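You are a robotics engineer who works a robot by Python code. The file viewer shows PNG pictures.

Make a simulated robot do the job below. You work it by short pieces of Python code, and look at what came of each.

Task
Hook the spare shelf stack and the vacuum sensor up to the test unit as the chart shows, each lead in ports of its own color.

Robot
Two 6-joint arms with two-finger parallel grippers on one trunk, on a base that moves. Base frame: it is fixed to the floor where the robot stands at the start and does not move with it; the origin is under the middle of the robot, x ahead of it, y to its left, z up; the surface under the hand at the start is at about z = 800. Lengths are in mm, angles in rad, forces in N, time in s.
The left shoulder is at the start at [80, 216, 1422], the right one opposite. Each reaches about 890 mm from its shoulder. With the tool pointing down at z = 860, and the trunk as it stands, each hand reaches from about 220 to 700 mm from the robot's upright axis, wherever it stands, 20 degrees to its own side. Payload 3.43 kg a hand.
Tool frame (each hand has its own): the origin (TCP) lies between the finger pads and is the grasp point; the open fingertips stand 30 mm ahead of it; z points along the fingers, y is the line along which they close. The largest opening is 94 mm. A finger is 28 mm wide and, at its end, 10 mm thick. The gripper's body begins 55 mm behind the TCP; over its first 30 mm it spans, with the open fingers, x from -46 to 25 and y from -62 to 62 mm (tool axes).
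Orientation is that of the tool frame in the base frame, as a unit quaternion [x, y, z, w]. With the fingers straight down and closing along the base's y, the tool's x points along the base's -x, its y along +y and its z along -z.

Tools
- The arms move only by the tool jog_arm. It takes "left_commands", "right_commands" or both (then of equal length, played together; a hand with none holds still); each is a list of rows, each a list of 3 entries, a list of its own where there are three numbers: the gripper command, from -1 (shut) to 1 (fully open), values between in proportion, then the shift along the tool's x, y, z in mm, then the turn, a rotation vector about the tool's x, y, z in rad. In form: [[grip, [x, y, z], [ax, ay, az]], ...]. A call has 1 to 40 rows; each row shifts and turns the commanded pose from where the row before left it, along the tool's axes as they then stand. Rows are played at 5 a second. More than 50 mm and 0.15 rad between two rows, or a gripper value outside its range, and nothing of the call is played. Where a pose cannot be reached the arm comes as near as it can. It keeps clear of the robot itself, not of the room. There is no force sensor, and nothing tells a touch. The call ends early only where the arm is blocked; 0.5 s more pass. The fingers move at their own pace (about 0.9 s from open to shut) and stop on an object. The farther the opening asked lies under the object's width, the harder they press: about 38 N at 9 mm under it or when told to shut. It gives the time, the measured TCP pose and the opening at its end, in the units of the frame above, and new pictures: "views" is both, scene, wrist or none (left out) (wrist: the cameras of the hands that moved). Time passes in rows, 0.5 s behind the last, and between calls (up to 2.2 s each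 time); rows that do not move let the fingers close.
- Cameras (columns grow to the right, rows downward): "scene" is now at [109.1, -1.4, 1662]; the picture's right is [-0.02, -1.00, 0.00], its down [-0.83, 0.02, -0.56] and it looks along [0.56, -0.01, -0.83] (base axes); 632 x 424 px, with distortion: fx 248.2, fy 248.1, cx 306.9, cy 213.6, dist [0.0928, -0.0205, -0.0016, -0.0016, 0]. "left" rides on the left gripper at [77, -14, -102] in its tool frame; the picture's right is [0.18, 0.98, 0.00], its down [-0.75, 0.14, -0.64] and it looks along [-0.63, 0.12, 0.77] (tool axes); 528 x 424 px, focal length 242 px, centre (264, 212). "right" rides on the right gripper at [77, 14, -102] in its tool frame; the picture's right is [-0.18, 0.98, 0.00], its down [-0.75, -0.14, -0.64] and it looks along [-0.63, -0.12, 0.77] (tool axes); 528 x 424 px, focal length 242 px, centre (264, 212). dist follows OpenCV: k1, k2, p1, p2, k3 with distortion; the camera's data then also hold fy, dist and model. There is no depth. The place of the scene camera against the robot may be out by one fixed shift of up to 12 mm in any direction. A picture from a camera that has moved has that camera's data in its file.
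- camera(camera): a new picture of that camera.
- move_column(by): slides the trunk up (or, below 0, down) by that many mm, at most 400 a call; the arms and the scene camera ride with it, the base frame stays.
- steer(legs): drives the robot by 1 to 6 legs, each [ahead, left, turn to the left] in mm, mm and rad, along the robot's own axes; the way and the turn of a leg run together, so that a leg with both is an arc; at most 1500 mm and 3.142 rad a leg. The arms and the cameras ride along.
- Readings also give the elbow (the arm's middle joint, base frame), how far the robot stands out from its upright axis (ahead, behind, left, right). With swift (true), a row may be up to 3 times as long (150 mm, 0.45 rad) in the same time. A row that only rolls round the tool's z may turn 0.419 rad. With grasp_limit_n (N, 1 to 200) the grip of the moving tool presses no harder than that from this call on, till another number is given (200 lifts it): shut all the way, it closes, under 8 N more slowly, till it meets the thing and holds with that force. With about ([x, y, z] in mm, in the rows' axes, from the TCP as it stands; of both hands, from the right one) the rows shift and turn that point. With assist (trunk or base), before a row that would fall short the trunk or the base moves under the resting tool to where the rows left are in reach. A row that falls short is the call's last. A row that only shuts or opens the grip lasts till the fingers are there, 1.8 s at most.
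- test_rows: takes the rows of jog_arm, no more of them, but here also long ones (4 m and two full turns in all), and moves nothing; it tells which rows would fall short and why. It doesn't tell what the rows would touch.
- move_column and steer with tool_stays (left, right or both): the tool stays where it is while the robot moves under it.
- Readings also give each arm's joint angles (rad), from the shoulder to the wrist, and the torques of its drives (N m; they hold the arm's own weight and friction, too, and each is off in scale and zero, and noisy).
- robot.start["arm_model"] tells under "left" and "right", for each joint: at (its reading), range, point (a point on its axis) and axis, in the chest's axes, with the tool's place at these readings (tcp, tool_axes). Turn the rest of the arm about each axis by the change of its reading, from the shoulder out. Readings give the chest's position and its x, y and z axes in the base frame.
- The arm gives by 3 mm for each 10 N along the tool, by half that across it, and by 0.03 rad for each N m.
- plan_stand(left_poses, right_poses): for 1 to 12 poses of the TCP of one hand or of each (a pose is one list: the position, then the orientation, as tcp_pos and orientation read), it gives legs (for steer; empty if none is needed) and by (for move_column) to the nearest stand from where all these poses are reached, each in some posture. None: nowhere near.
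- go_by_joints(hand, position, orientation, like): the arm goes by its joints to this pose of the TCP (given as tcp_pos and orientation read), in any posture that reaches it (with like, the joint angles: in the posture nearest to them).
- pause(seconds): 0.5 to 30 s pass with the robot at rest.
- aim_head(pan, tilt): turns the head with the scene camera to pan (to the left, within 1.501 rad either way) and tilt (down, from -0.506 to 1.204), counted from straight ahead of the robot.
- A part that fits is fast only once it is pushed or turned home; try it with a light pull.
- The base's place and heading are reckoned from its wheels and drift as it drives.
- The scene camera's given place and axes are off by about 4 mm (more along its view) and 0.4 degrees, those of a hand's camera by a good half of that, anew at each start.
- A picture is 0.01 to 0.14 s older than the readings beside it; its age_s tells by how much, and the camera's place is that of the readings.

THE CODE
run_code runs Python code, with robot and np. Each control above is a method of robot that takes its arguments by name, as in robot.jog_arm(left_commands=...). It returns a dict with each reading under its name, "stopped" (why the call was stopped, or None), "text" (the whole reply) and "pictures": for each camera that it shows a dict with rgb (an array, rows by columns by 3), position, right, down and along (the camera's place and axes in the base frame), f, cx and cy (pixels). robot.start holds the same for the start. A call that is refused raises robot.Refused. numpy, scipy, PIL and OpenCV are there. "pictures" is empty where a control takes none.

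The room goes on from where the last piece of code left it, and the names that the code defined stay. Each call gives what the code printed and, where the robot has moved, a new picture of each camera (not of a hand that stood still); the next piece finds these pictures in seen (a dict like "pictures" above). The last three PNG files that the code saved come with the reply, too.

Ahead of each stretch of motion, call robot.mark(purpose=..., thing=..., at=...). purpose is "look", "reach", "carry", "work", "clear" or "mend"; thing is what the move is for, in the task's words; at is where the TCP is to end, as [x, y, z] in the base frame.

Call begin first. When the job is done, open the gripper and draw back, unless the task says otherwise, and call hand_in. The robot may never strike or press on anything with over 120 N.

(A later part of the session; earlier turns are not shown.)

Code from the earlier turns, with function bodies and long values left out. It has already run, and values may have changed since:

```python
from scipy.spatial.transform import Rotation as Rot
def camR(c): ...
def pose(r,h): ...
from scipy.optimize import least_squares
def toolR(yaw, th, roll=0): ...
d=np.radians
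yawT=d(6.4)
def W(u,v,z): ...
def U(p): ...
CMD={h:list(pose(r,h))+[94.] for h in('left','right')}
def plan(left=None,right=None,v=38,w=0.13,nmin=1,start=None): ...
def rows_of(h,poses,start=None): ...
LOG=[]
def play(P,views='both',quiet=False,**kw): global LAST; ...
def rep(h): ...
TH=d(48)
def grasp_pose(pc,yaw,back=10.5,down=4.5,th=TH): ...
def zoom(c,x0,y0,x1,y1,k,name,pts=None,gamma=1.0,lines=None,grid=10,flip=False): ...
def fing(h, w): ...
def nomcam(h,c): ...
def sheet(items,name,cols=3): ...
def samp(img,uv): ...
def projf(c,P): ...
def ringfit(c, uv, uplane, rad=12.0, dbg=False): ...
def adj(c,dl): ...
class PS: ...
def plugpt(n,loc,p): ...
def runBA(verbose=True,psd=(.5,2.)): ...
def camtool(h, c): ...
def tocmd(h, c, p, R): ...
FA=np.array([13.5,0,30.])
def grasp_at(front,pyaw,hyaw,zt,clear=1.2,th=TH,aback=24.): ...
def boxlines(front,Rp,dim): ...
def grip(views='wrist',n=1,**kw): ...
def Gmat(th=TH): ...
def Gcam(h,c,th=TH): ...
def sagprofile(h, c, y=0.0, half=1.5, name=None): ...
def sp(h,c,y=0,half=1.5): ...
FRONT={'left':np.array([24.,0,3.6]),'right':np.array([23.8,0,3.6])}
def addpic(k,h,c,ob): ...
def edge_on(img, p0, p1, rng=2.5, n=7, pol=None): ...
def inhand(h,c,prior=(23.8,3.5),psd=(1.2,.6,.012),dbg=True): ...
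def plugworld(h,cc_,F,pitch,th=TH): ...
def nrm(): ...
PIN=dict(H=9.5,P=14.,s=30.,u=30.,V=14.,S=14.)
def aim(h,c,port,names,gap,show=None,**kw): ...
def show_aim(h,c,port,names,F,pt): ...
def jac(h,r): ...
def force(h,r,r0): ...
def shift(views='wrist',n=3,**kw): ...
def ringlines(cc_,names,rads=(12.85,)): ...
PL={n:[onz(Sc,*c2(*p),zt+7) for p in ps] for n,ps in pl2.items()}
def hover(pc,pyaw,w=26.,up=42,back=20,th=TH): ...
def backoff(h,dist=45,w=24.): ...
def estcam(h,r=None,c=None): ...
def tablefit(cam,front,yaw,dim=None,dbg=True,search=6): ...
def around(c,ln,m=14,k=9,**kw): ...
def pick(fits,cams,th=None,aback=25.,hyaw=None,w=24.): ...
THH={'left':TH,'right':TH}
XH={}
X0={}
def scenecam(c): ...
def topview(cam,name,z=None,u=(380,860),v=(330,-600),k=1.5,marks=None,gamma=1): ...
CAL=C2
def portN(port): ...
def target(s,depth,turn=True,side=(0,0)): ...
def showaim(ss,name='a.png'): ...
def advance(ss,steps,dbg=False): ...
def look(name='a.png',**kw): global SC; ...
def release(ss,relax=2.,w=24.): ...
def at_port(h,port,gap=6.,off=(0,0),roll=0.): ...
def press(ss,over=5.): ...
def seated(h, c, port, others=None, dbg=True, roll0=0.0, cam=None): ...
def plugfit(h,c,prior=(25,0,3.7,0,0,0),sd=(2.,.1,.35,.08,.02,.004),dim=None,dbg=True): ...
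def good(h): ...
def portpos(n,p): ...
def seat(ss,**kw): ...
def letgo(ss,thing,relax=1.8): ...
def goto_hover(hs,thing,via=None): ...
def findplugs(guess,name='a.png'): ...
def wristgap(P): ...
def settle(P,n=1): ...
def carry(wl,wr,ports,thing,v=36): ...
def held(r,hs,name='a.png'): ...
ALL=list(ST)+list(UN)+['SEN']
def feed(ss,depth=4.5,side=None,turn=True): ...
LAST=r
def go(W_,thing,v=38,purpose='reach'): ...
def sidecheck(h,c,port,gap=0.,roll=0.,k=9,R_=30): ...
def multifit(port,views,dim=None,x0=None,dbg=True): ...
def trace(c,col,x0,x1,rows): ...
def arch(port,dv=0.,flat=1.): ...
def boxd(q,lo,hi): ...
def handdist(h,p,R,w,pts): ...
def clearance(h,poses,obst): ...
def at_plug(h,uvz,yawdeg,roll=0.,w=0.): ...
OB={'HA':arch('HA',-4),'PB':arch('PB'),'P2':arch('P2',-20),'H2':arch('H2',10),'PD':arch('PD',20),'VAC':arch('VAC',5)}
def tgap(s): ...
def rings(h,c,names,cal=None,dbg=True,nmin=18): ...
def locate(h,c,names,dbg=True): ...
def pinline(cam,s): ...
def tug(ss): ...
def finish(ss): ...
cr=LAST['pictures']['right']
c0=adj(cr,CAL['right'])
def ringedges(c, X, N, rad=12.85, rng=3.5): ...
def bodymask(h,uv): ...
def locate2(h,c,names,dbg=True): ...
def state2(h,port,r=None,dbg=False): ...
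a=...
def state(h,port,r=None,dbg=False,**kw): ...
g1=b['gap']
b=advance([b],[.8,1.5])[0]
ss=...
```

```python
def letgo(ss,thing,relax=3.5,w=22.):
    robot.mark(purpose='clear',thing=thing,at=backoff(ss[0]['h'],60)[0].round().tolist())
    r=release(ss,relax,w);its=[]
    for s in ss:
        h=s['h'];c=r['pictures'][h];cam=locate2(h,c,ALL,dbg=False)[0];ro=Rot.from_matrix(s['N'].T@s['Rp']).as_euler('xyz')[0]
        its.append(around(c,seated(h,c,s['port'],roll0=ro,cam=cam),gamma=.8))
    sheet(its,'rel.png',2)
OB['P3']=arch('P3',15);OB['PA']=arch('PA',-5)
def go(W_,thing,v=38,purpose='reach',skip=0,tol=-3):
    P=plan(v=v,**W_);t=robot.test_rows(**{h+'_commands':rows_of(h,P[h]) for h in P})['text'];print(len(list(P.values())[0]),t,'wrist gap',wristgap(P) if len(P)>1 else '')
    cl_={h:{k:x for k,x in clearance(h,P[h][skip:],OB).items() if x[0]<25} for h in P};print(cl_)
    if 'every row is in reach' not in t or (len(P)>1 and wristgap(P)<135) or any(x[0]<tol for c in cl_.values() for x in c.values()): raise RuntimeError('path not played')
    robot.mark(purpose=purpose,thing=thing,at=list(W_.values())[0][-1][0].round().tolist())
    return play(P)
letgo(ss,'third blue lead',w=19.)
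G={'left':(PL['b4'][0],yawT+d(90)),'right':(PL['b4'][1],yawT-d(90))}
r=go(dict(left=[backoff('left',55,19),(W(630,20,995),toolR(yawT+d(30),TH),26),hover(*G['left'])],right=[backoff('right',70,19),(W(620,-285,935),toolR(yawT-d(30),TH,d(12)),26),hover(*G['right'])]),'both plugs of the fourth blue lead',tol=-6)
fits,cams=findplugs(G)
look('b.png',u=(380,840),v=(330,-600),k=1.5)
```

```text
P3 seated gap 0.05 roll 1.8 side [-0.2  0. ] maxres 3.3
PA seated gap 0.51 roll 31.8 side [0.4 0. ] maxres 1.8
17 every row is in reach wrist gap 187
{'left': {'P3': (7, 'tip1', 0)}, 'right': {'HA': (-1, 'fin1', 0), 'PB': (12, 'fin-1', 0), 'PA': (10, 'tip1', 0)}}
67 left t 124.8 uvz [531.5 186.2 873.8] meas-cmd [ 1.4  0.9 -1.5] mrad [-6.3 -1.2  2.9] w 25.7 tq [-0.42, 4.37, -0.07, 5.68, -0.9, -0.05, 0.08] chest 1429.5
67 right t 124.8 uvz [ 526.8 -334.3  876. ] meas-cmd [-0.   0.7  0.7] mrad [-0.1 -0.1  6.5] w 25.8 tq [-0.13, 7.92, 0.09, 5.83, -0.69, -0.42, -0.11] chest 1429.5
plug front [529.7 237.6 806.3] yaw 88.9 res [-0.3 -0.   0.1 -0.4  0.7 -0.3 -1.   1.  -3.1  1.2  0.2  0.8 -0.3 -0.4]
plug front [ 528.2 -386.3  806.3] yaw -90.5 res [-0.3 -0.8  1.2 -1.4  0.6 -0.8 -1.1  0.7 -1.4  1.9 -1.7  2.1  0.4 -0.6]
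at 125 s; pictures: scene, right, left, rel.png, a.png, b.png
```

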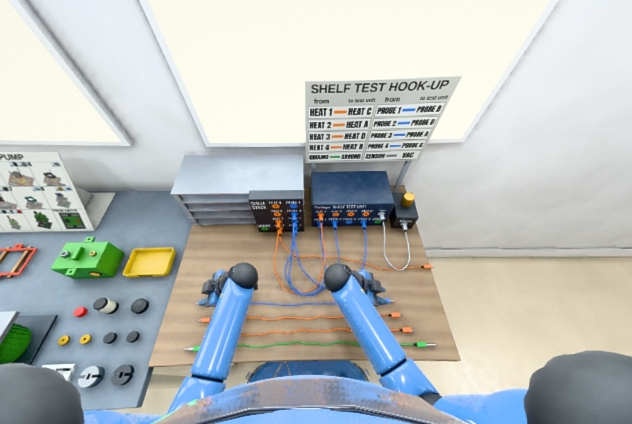

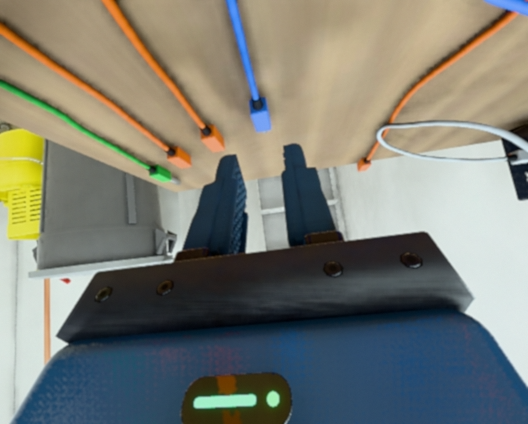

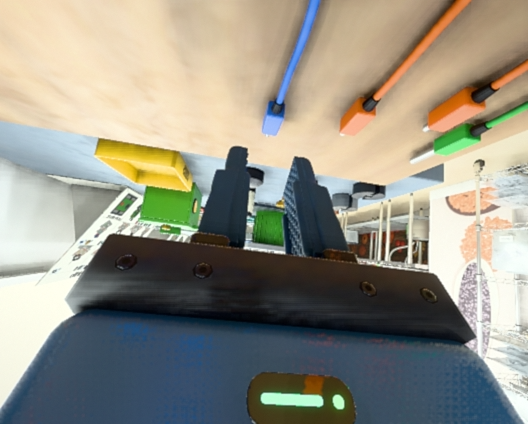

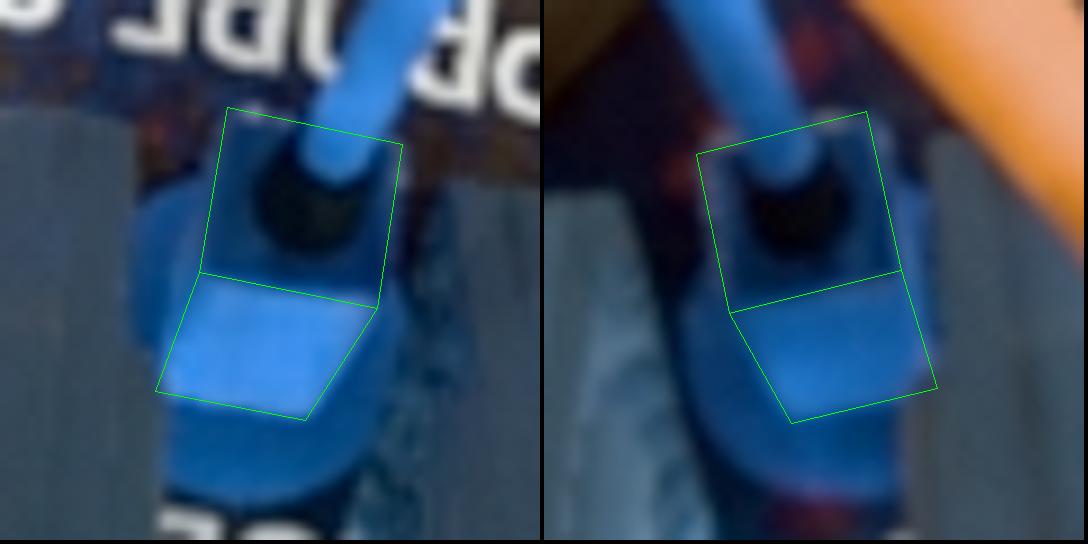

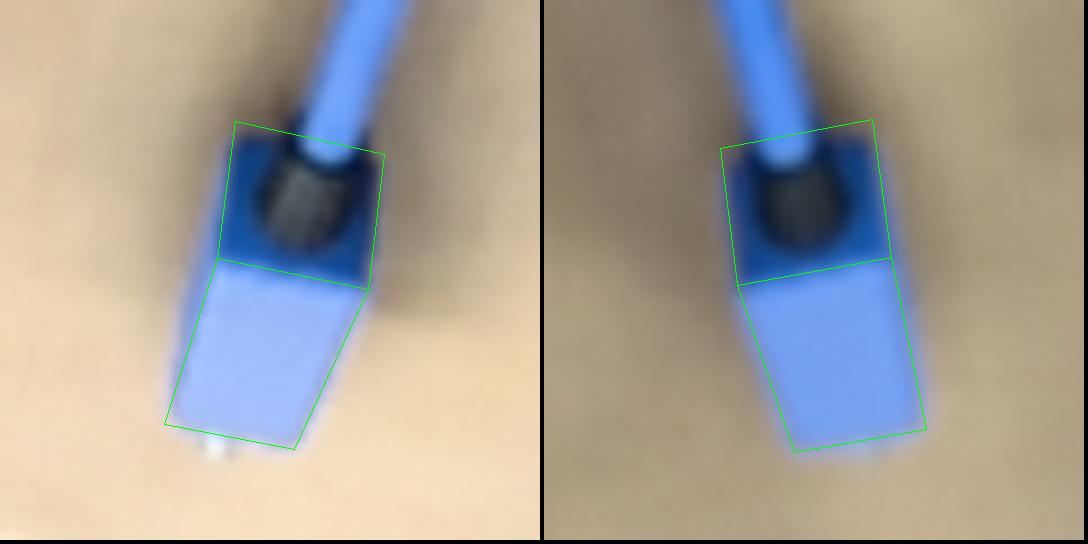

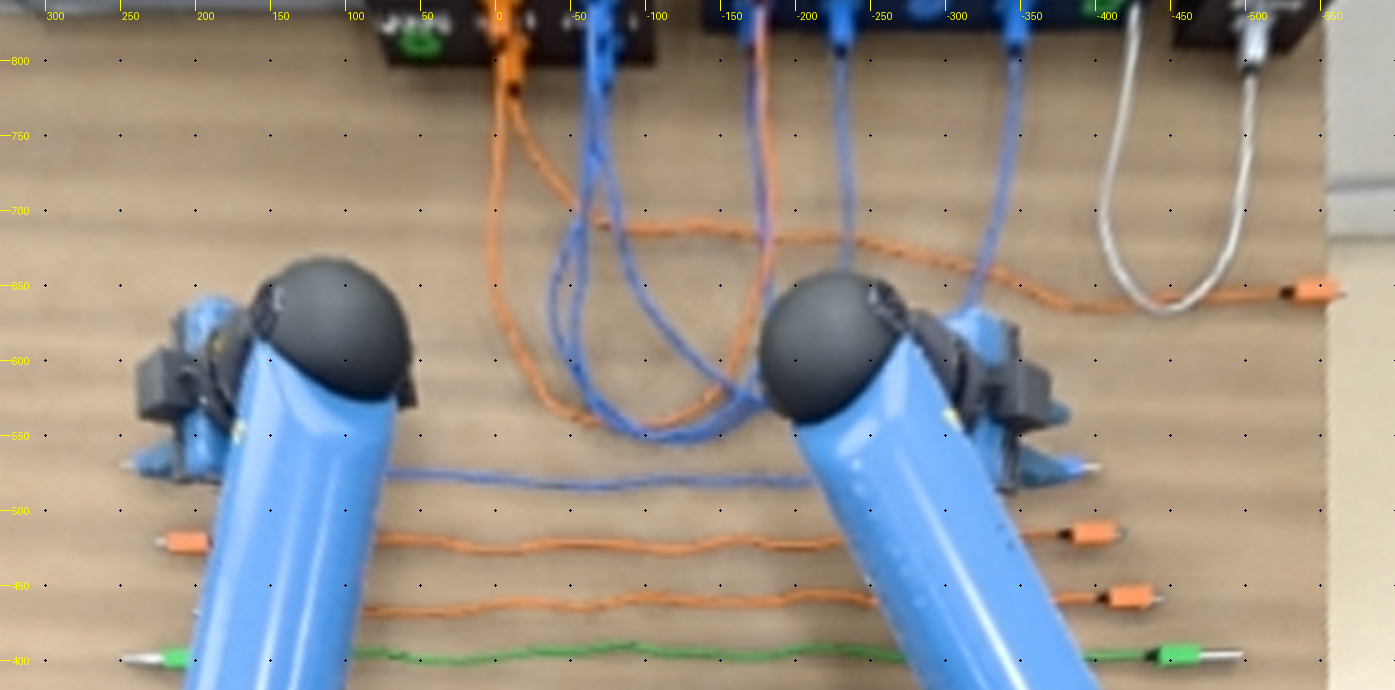

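```python
ZP={'left':3.6,'right':3.15}
def held(r,hs,name='a.png'):
    its=[]
    for h in hs:
        c=r['pictures'][h];F,Rp,ln=plugfit(h,c,prior=(25.5,0,ZP[h],0,0,0));X0[h]=XH[h].copy();FRONT[h]=F;its+= [around(c,ln,gamma=.8)]
    sheet(its,name,2)
def carry(wl,wr,ports,thing,v=36,tol=-3):
    P=settle(plan(left=wl,right=wr,v=v))
    t=robot.test_rows(**{h+'_commands':rows_of(h,P[h]) for h in P})['text'];print(len(list(P.values())[0]),t,'wrist gap',wristgap(P) if len(P)>1 else '')
    cl_={h:{k:x for k,x in clearance(h,P[h],OB).items() if x[0]<25} for h in P};print(cl_)
    if 'every row is in reach' not in t or (len(P)>1 and wristgap(P)<135) or any(x[0]<tol for c in cl_.values() for x in c.values()): raise RuntimeError('path not played')
    h0=list(ports)[0]
    robot.mark(purpose='carry',thing=thing,at=at_port(h0,ports[h0],-PIN[ports[h0][0]])[0].round().tolist())
    r=play(P);ss=[state(h,p) for h,p in ports.items()];showaim(ss,'b.png');return ss
r=pick(fits,cams,aback=24.8);held(r,['left','right'])
assert good('left') and good('right')
wl=[at_plug('left',(535,225,870),78),at_plug('left',(600,80,965),32),at_plug('left',(680,-55,1005),4),at_port('left','P4',36,(0,8)),at_port('left','P4')]
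wr=[at_plug('right',(535,-382,862),-78),at_plug('right',(600,-335,905),-30),at_plug('right',(690,-286,885),-3),at_port('right','PC',36,(0,9)),at_port('right','PC')]
ss=carry(wl,wr,dict(left='P4',right='PC'),'fourth blue lead to PROBE 4 and PROBE C')
```

```text
68 left t 126.8 uvz [529.  201.8 833.9] meas-cmd [ 0.7 -0.  -0.8] mrad [0.8 1.9 0.8] w 10.6 tq [-0.02, 4.83, -0.17, 5.36, -0.83, 0.02, 0.05] chest 1429.5
68 right t 126.8 uvz [ 527.4 -352.3  835. ] meas-cmd [-0.9 -0.1  1. ] mrad [-4.4  0.8  9. ] w 10.4 tq [0.1, 7.88, 0.19, 5.72, -0.7, -0.46, -0.08] chest 1429.5
left in hand [25.36, -0.02, 3.55] roll,pitch,yaw [-0.6 -1.6  0. ] maxres 1.4 grad [118, 110, 91, 40, 38]
right in hand [26.62, 0.01, 3.23] roll,pitch,yaw [-3.6 -0.9 -0.1] maxres 1.4 grad [36, 40, 36, 31, 27]
18 every row is in reach wrist gap 224
{'left': {}, 'right': {}}
69 left t 130.9 uvz [ 738.3  -72.  1006.9] meas-cmd [ 2.5  2.2 -0.1] mrad [-3.7 -1.   2.3] w 10.7 tq [-0.35, 11.1, -0.18, 6.61, -0.45, 0.89, 0.1] chest 1429.5
69 right t 130.9 uvz [ 759.3 -281.1  866.4] meas-cmd [0.7 1.5 0.3] mrad [-3.   6.4  7. ] w 10.4 tq [-0.07, 13.66, 0.05, 7.05, -0.09, 0.96, -0.03] chest 1429.5
   left P4 TIP [-3.84, 1.66, 0.63] face gap 17.83 true 17.61 yaw,pitch [0.3 0.9] rings {'sG': 106, 'H1': 70, 'H2': 81, 'H3': 97, 'H4': 52, 'P1': 41, 'P2': 69, 'P3': 46, 'PA': 61, 'HA': 83, 'HB': 66, 'HC': 65}
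   right PC TIP [-6.95, 0.42, 0.67] face gap 20.95 true 18.69 yaw,pitch [0.3 0.5] rings {'PA': 63, 'PB': 36, 'PD': 31, 'uG': 106, 'HA': 50, 'HB': 22, 'HD': 17}
at 131 s; pictures: scene, right, left, a.png, b.png
```

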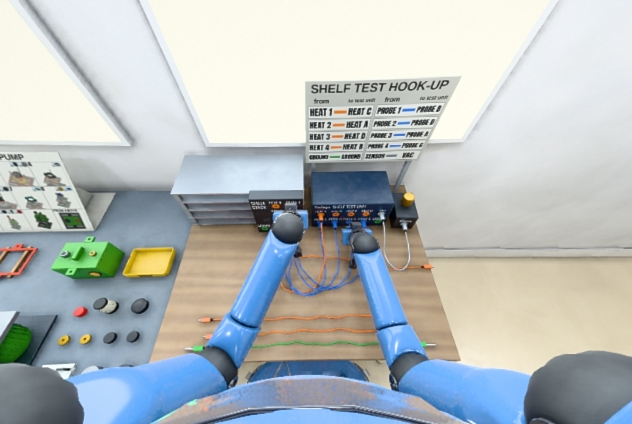

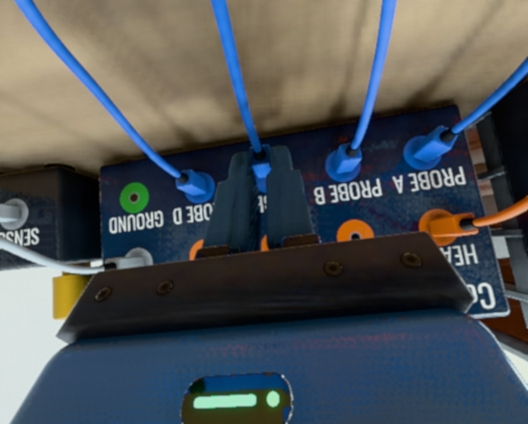

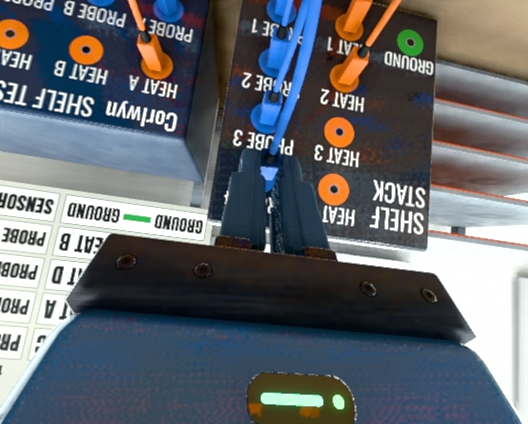

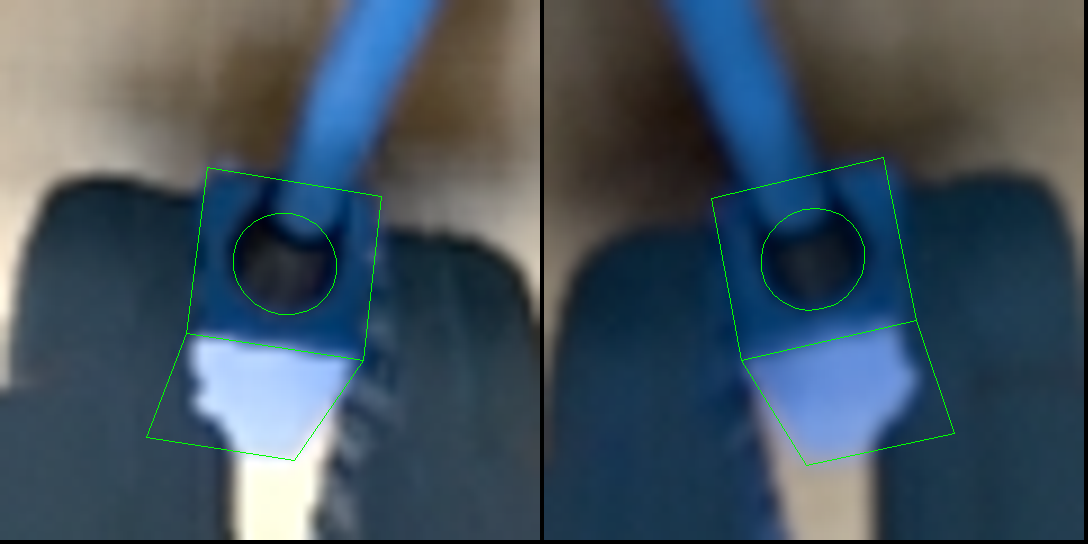

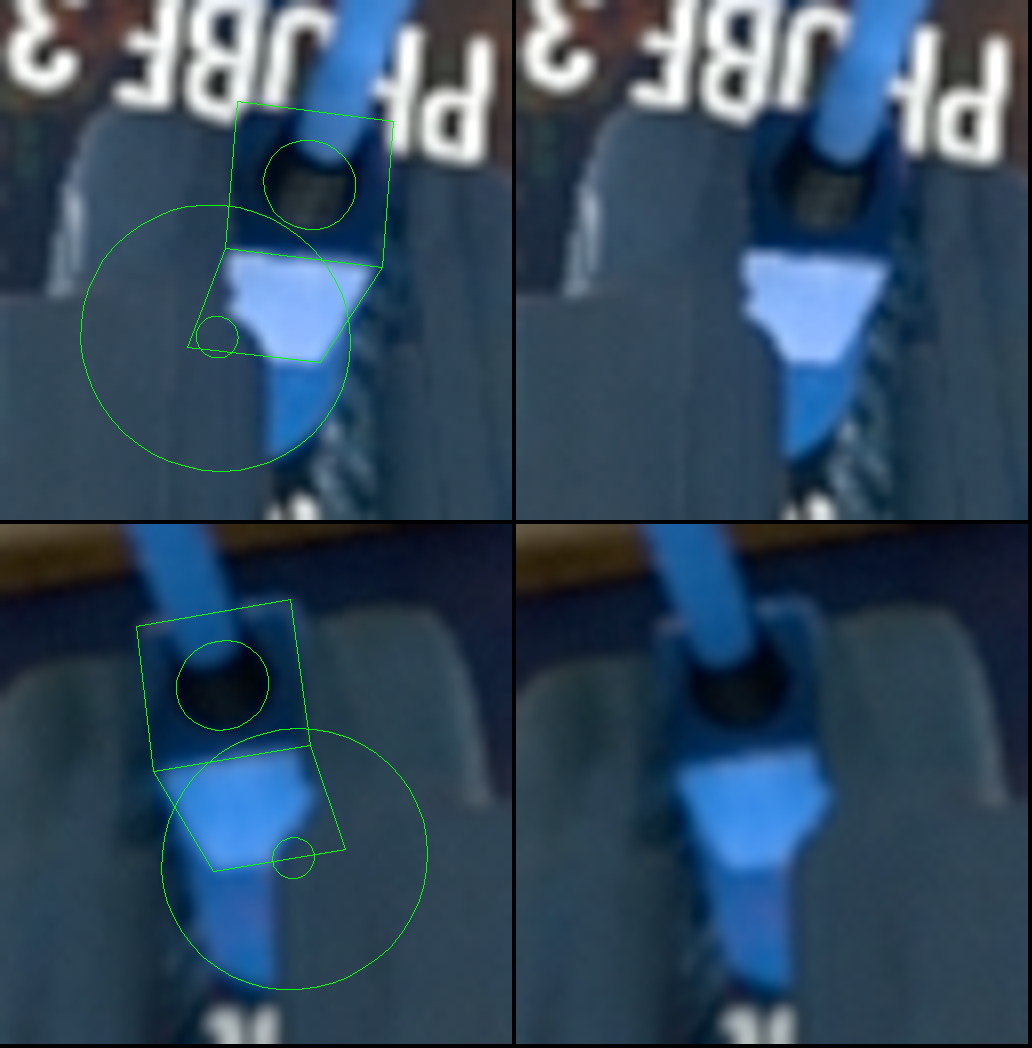

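```python
def finish(ss):
    ss=press(ss,over=7.5 if len(ss)>1 else 6)
    if not all(tgap(s)<.9 and s['gap']<3 and s['F'][0]>12.5 for s in ss): print('NOT HOME');showaim(ss);return ss
    g0=[s['gap'] for s in ss];ss=tug(ss)
    print('HOLDS' if all(s['gap']-g<.6 for s,g in zip(ss,g0)) else 'CAME LOOSE');showaim(ss);return ss
robot.mark(purpose='work',thing='plug the fourth blue lead into PROBE 4 and PROBE C',at=target(ss[0],14)[0].round().tolist())
ss=seat(ss,depth=5)
look('b.png',u=(380,840),v=(330,-600),k=1.5)
```

```text
left P4 TIP [3.54, -0.6, 0.3] face gap 10.46 true 9.06 yaw,pitch [-0.1  0.1] rings {'sG': 106, 'H1': 64, 'H2': 79, 'H3': 108, 'H4': 63, 'P1': 41, 'P2': 50, 'P3': 46, 'PA': 51, 'HA': 82, 'HB': 68, 'HC': 51}
      force [ 4.1 -0.7 -3.2]
   right PC TIP [3.69, 0.25, 0.28] face gap 10.31 true 9.32 yaw,pitch [-0.2  0.1] rings {'PA': 64, 'PB': 40, 'PD': 36, 'uG': 107, 'HA': 48, 'HB': 21, 'HD': 24}
      force [ 4.4  0.1 -4.3]
   left P4 TIP [13.52, -0.55, 0.18] face gap 0.48 true -0.48 yaw,pitch [-0.2 -0.6] rings {'sG': 106, 'H1': 55, 'H2': 84, 'H3': 112, 'H4': 77, 'P2': 46, 'P3': 48, 'PA': 23, 'HA': 85, 'HB': 74, 'HC': 10}
      force [13.7 -0.4 -3. ] meas-cmd [-3.7  0.7  0.2]
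   right PC TIP [13.9, 0.16, 0.09] face gap 0.1 true -0.27 yaw,pitch [-0.2 -0.6] rings {'PA': 69, 'PB': 50, 'PD': 37, 'uG': 107, 'HA': 47, 'HB': 28, 'HD': 31}
      force [18.6  0.5 -7.5] meas-cmd [-6.   1.5 -0.7]
   left P4 TIP [13.36, -0.58, 0.23] face gap 0.64 true -0.53 yaw,pitch [-0.2 -0.1] rings {'sG': 106, 'H1': 57, 'H2': 84, 'H3': 111, 'H4': 80, 'P2': 46, 'P3': 50, 'PA': 17, 'HA': 86, 'HB': 75, 'HC': 17}
      force [ 1.2 -0.2 -3. ] meas-cmd [ 5.5  0.8 -0.3]
   right PC TIP [13.97, 0.16, 0.38] face gap 0.03 true -1.18 yaw,pitch [-0.2  0.6] rings {'PA': 66, 'PB': 45, 'PD': 43, 'uG': 107, 'HA': 48, 'HB': 26, 'HD': 29}
      force [-6.9 -0.2  0.7] meas-cmd [ 3.   0.4 -1. ]
HOLDS
at 134 s; pictures: scene, right, left, a.png, b.png
```

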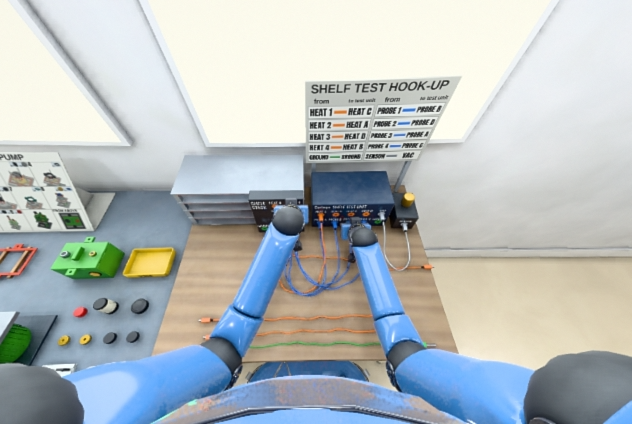

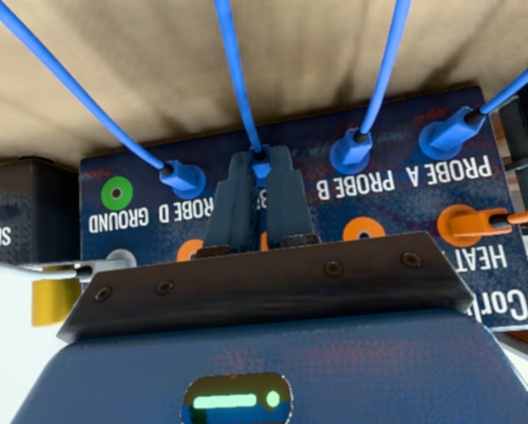

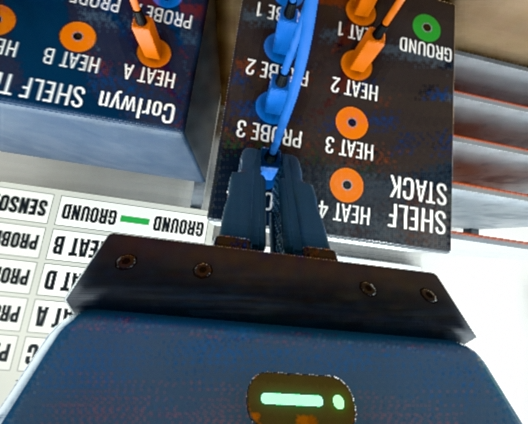

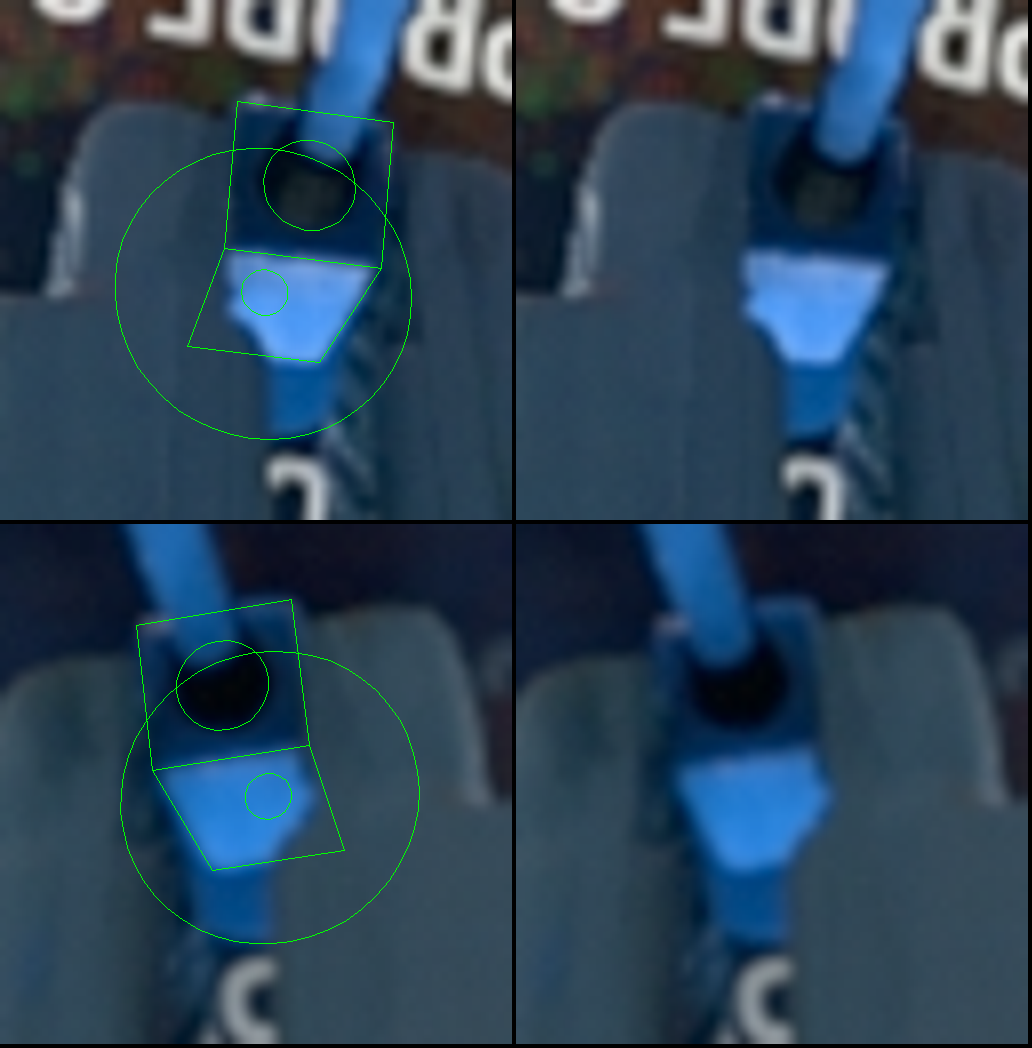

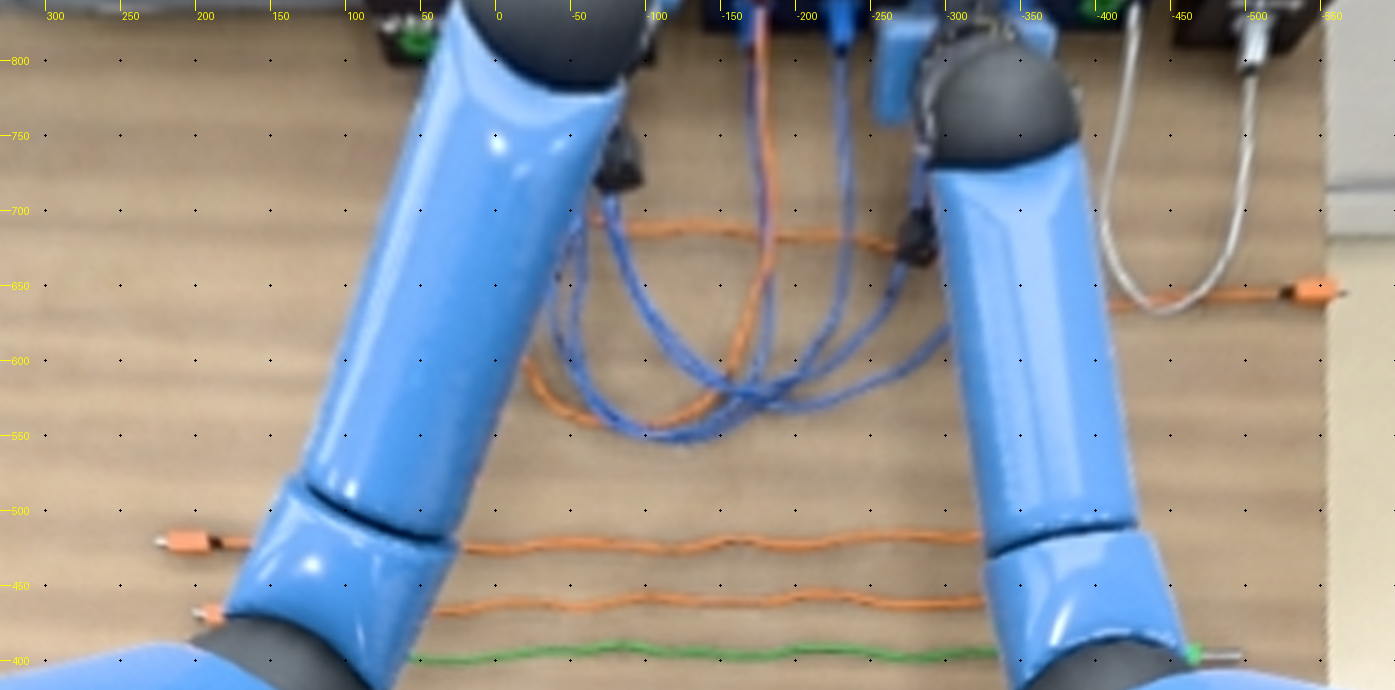

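```python
letgo(ss,'fourth blue lead')
OB['P4']=arch('P4',-20);OB['PC']=arch('PC',20);OB['SEN']=arch('SEN',0,1.2)
G={'right':(W(645.5,-543,0),yawT-d(87))};GL=(PL['g'][0],yawT+d(90))
hv=hover(*G['right'],up=48,back=22)
r=go(dict(left=[backoff('left',55,22),(W(600,40,1020),toolR(yawT+d(30),TH),26),(W(460,150,925),toolR(yawT+d(78),TH),26),hover(*GL)],right=[backoff('right',62,22),(W(630,-330,945),toolR(yawT-d(35),TH),26),(W(625,-460,920),toolR(yawT-d(80),TH),26),hv]),'the orange plug that came out of HEAT C',purpose='mend')
fits,cams=findplugs(G)
look('b.png',u=(380,840),v=(330,-600),k=1.5)
```

```text
P4 seated gap 0.23 roll 0.6 side [-0.4  0. ] maxres 3.1
PC seated gap -0.28 roll -4.5 side [0.1 0. ] maxres 3.4
16 every row is in reach wrist gap 221
{'left': {'P4': (9, 'tip1', 0)}, 'right': {'PC': (10, 'tip1', 0)}}
74 left t 138.9 uvz [402.3 164.8 874.7] meas-cmd [ 1.1 -0.6 -0.6] mrad [-1.3 -1.8 -0.2] w 25.8 tq [0.07, -1.06, -0.13, 5.29, -0.66, -0.27, 0.0] chest 1430.0
74 right t 138.9 uvz [ 644.  -500.4  880.6] meas-cmd [ 0.8  0.  -0.7] mrad [-2.7  7.5  1.4] w 25.5 tq [-0.31, 12.64, 0.16, 6.46, -0.73, 0.2, -0.09] chest 1430.0
plug front [ 645.2 -555.7  806.3] yaw -88.9 res [-0.5 -0.6  2.9 -1.8  0.1 -0.2 -0.5  0.3 -0.7  1.  -1.5  1.5 -0.  -0. ]
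at 139 s; pictures: scene, right, left, rel.png, a.png, b.png
```

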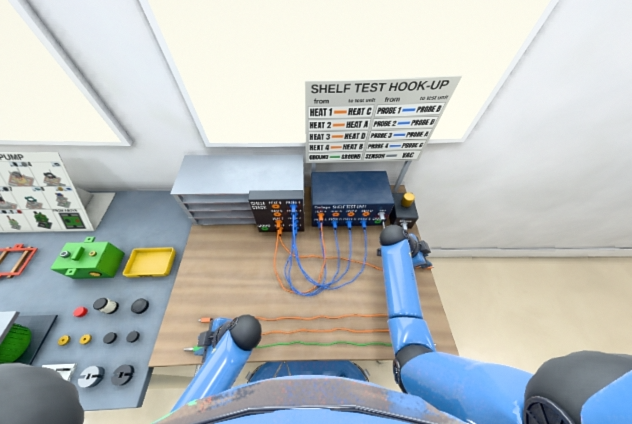

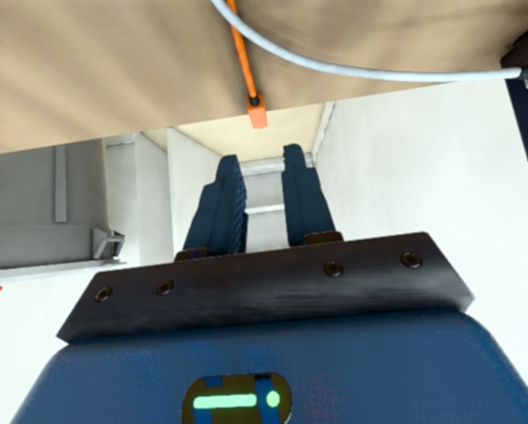

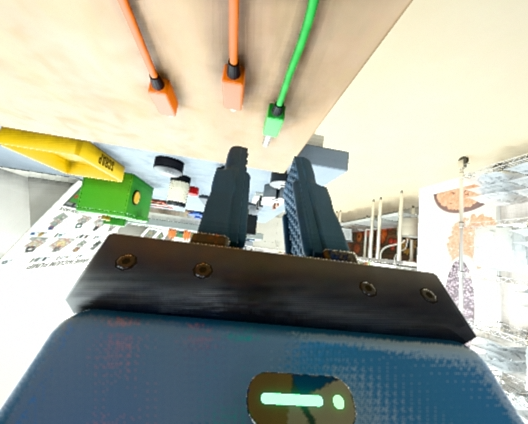

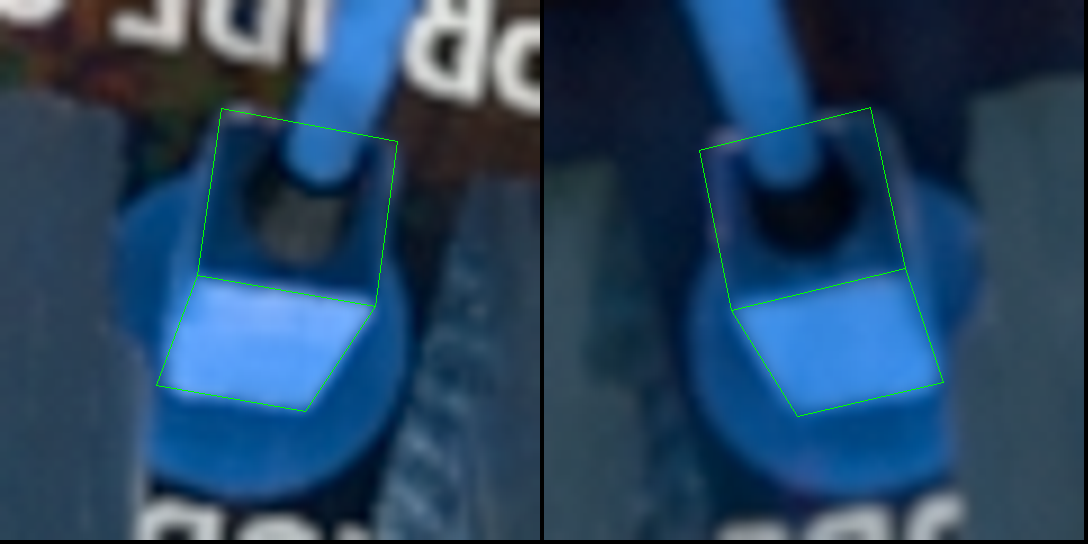

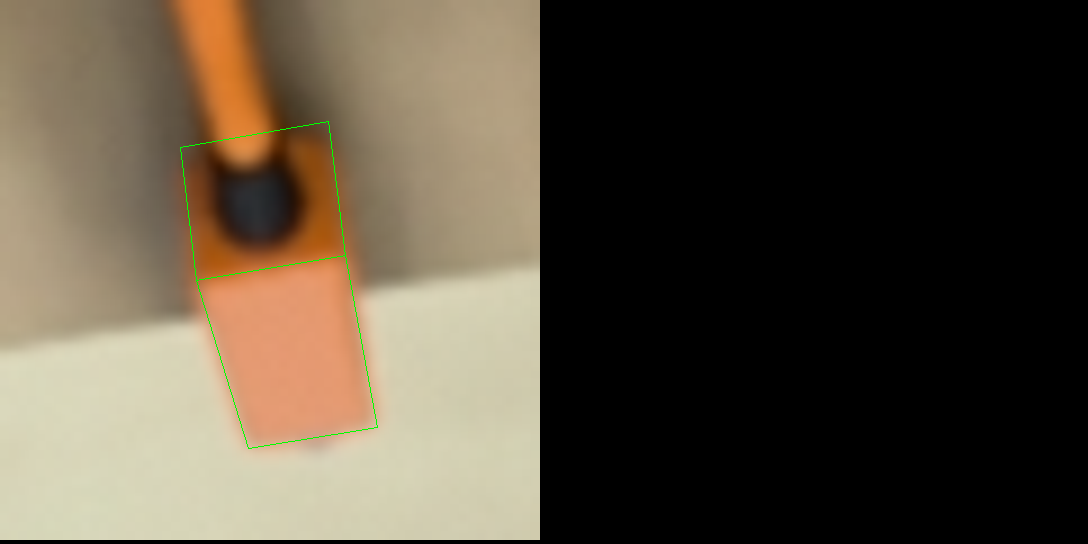

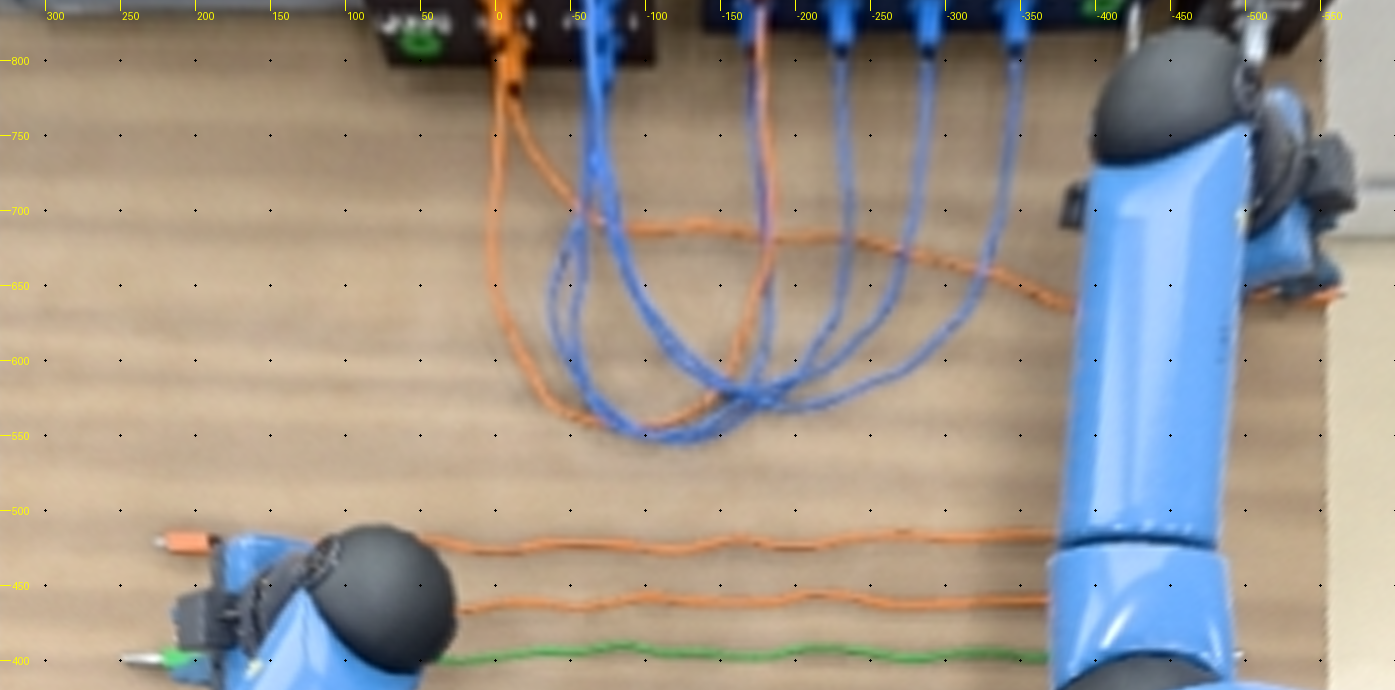

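```python
r=pick(fits,cams,aback=24.3);held(r,['right'])
assert good('right')
wr=[at_plug('right',(590,-538,836),-95),at_plug('right',(570,-440,872),-62),at_plug('right',(640,-330,900),-14),at_plug('right',(725,-288,903),0),at_port('right','HC',24,(0,3)),at_port('right','HC')]
ss=carry(None,wr,dict(right='HC'),'first orange lead back to HEAT C',v=32)
look('c.png',u=(480,840),v=(60,-620),k=2)
```

```text
75 right t 140.9 uvz [ 645.2 -521.2  833.6] meas-cmd [ 1.6  1.  -1.2] mrad [-3.4  6.5  2.9] w 10.4 tq [0.06, 13.87, 0.03, 6.17, -0.75, 0.01, -0.07] chest 1430.0
right in hand [26.95, 0.0, 3.33] roll,pitch,yaw [-0.8 -1.  -0. ] maxres 1.5 grad [23, 35, 33, 24, 25]
21 every row is in reach wrist gap 
{'right': {'VAC': (18, 'cam', 0)}}
76 right t 145.6 uvz [ 764.1 -283.   918.9] meas-cmd [ 1.4 -0.5 -0.9] mrad [-1.5  7.7  3.4] w 10.4 tq [-0.13, 13.17, 0.04, 7.33, -0.08, 1.25, -0.05] chest 1430.0
   right HC TIP [-6.78, 0.18, 0.2] face gap 16.28 true 15.56 yaw,pitch [0.2 0.3] rings {'PA': 56, 'PB': 76, 'PC': 83, 'PD': 65, 'uG': 107, 'HA': 81, 'HB': 69, 'HD': 52}
at 146 s; pictures: scene, right, a.png, b.png, c.png
```

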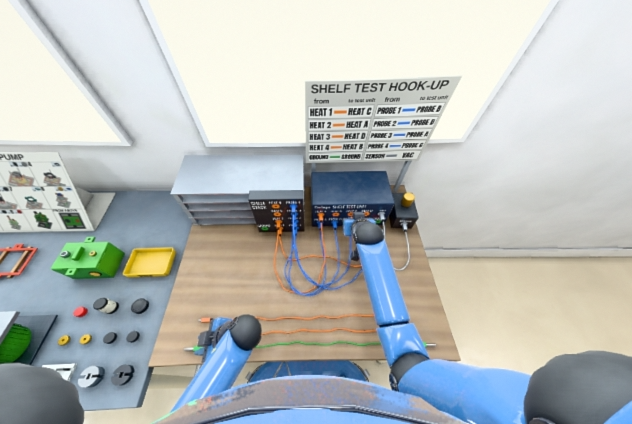

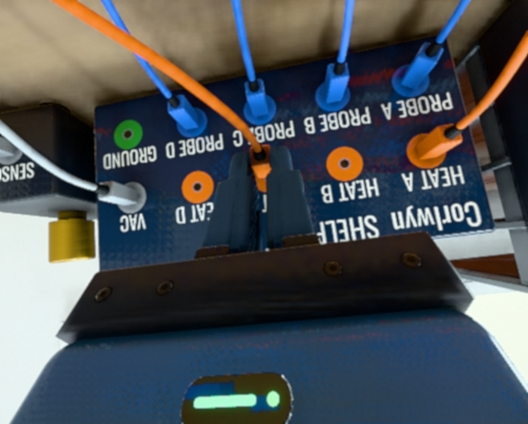

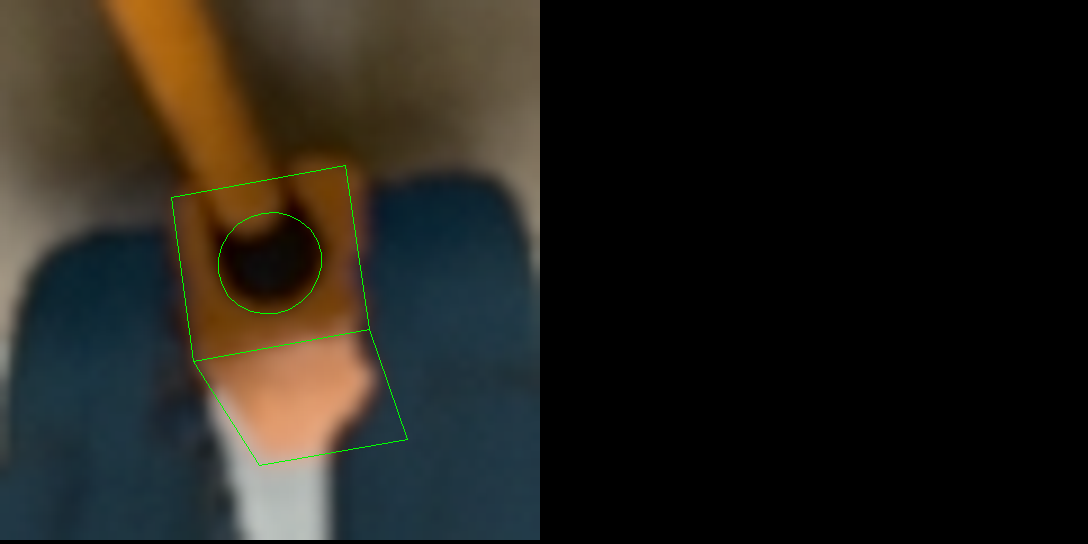

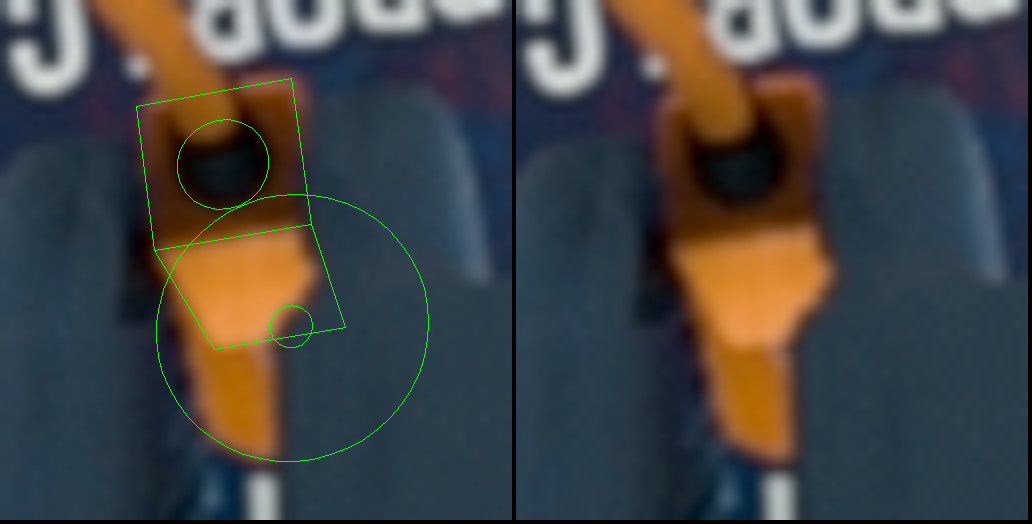

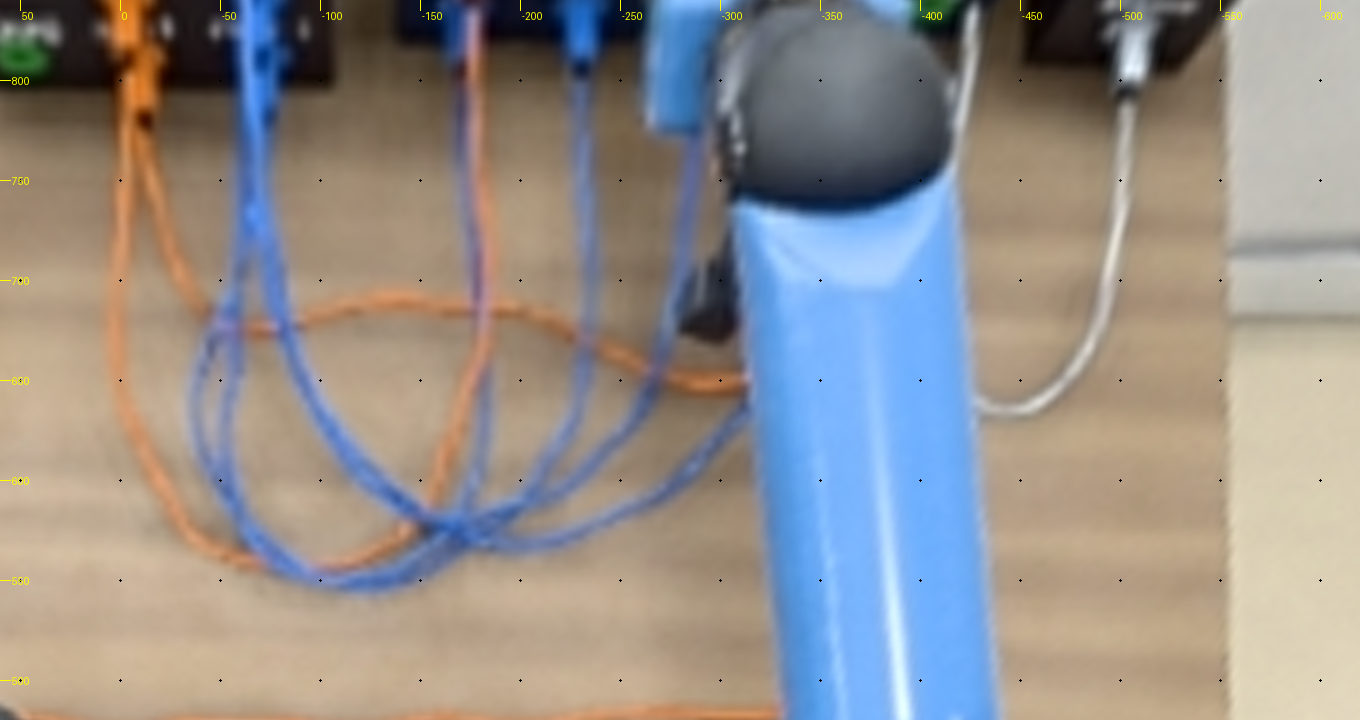

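```python
robot.mark(purpose='mend',thing='plug the first orange lead back into HEAT C',at=target(ss[0],9.5)[0].round().tolist())
ss=seat(ss,depth=4)
```

```text
right HC TIP [2.33, -0.13, -0.06] face gap 7.17 true 7.44 yaw,pitch [-0.3  0.2] rings {'PA': 61, 'PB': 76, 'PC': 84, 'PD': 65, 'uG': 105, 'HA': 79, 'HB': 76, 'HD': 58}
      force [ 4.6  1.7 -2.1]
   right HC TIP [9.9, -0.19, -0.09] face gap -0.4 true 0.01 yaw,pitch [-0.4 -0.3] rings {'PA': 61, 'PB': 77, 'PC': 85, 'PD': 66, 'uG': 106, 'HA': 85, 'HB': 81, 'HD': 66}
      force [17.5  2.1 -5.9] meas-cmd [-5.5  1.4 -0.1]
   right HC TIP [9.76, -0.2, 0.06] face gap -0.26 true -0.26 yaw,pitch [-0.4  0.6] rings {'PA': 61, 'PB': 77, 'PC': 85, 'PD': 66, 'uG': 107, 'HA': 80, 'HB': 79, 'HD': 66}
      force [-8.   1.   1.3] meas-cmd [ 5.3  0.3 -0.8]
HOLDS
at 148 s; pictures: scene, right, a.png
```

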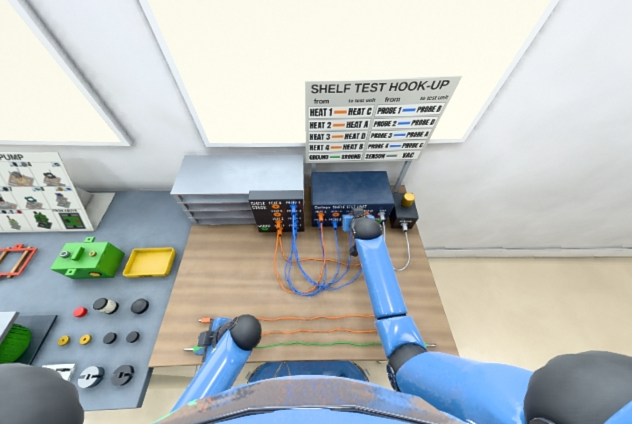

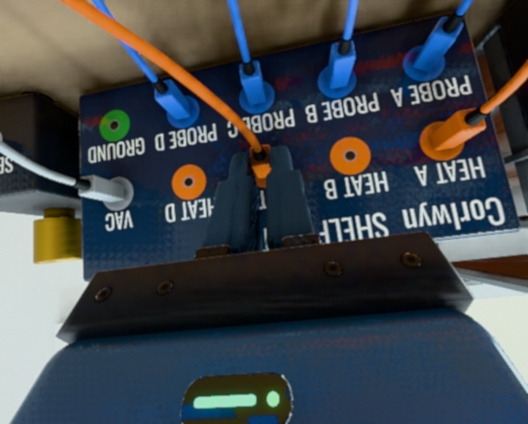

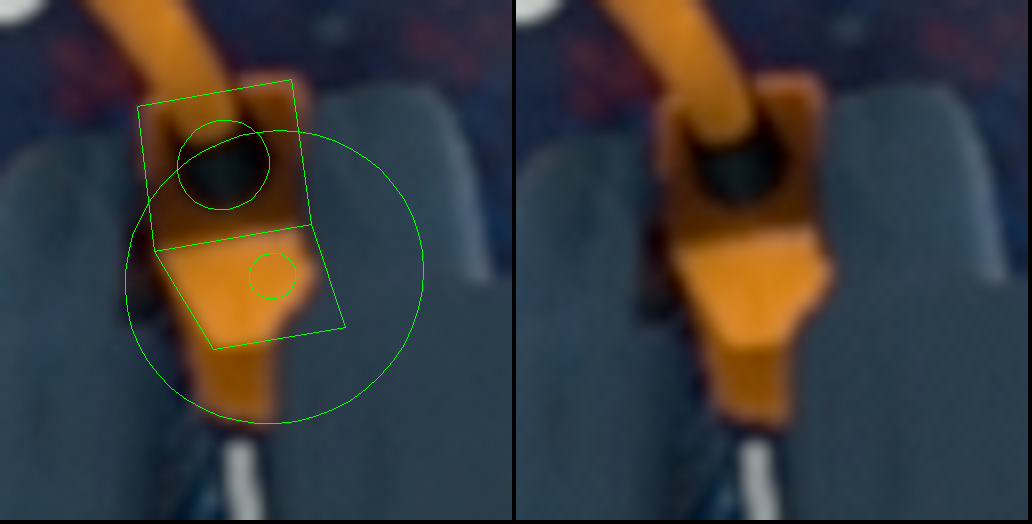

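```python
letgo(ss,'first orange lead at HEAT C',relax=3)
cHC=LAST['pictures']['right']
OB['HC']=arch('HC',-70,.8)
G={'left':GL,'right':(PL['g'][1],yawT-d(91))}
r=go(dict(right=[backoff('right',62,22),(W(560,-340,965),toolR(yawT-d(40),TH),26),(W(440,-395,905),toolR(yawT-d(82),TH),26),hover(*G['right'])]),'right plug of the green lead')
fits,cams=findplugs(G)
look('b.png',u=(380,840),v=(330,-600),k=1.5)
```

```text
HC seated gap 0.69 roll -2.8 side [-0.  0.] maxres 2.1
16 every row is in reach wrist gap 
{'right': {'HC': (10, 'tip1', 0)}}
81 right t 152.8 uvz [ 402.6 -413.5  876.9] meas-cmd [-1.  -0.6  1.6] mrad [0.5 1.2 3.8] w 25.9 tq [0.29, -1.28, -0.02, 5.42, -0.67, -0.49, -0.04] chest 1429.9
plug front [400.4 219.9 806.3] yaw 89.5 res [-0.5  1.  -0.2  0.6  0.3 -0.8 -0.7  1.1 -2.4  1.1 -0.2  0.5  0.  -0.1]
plug front [ 404.5 -463.6  806.3] yaw -89.9 res [-0.9 -0.6  0.3  0.8  0.5 -0.2  0.  -0.5 -0.5  0.8 -0.2  1.   0.2 -1. ]
at 153 s; pictures: scene, right, rel.png, a.png, b.png
```

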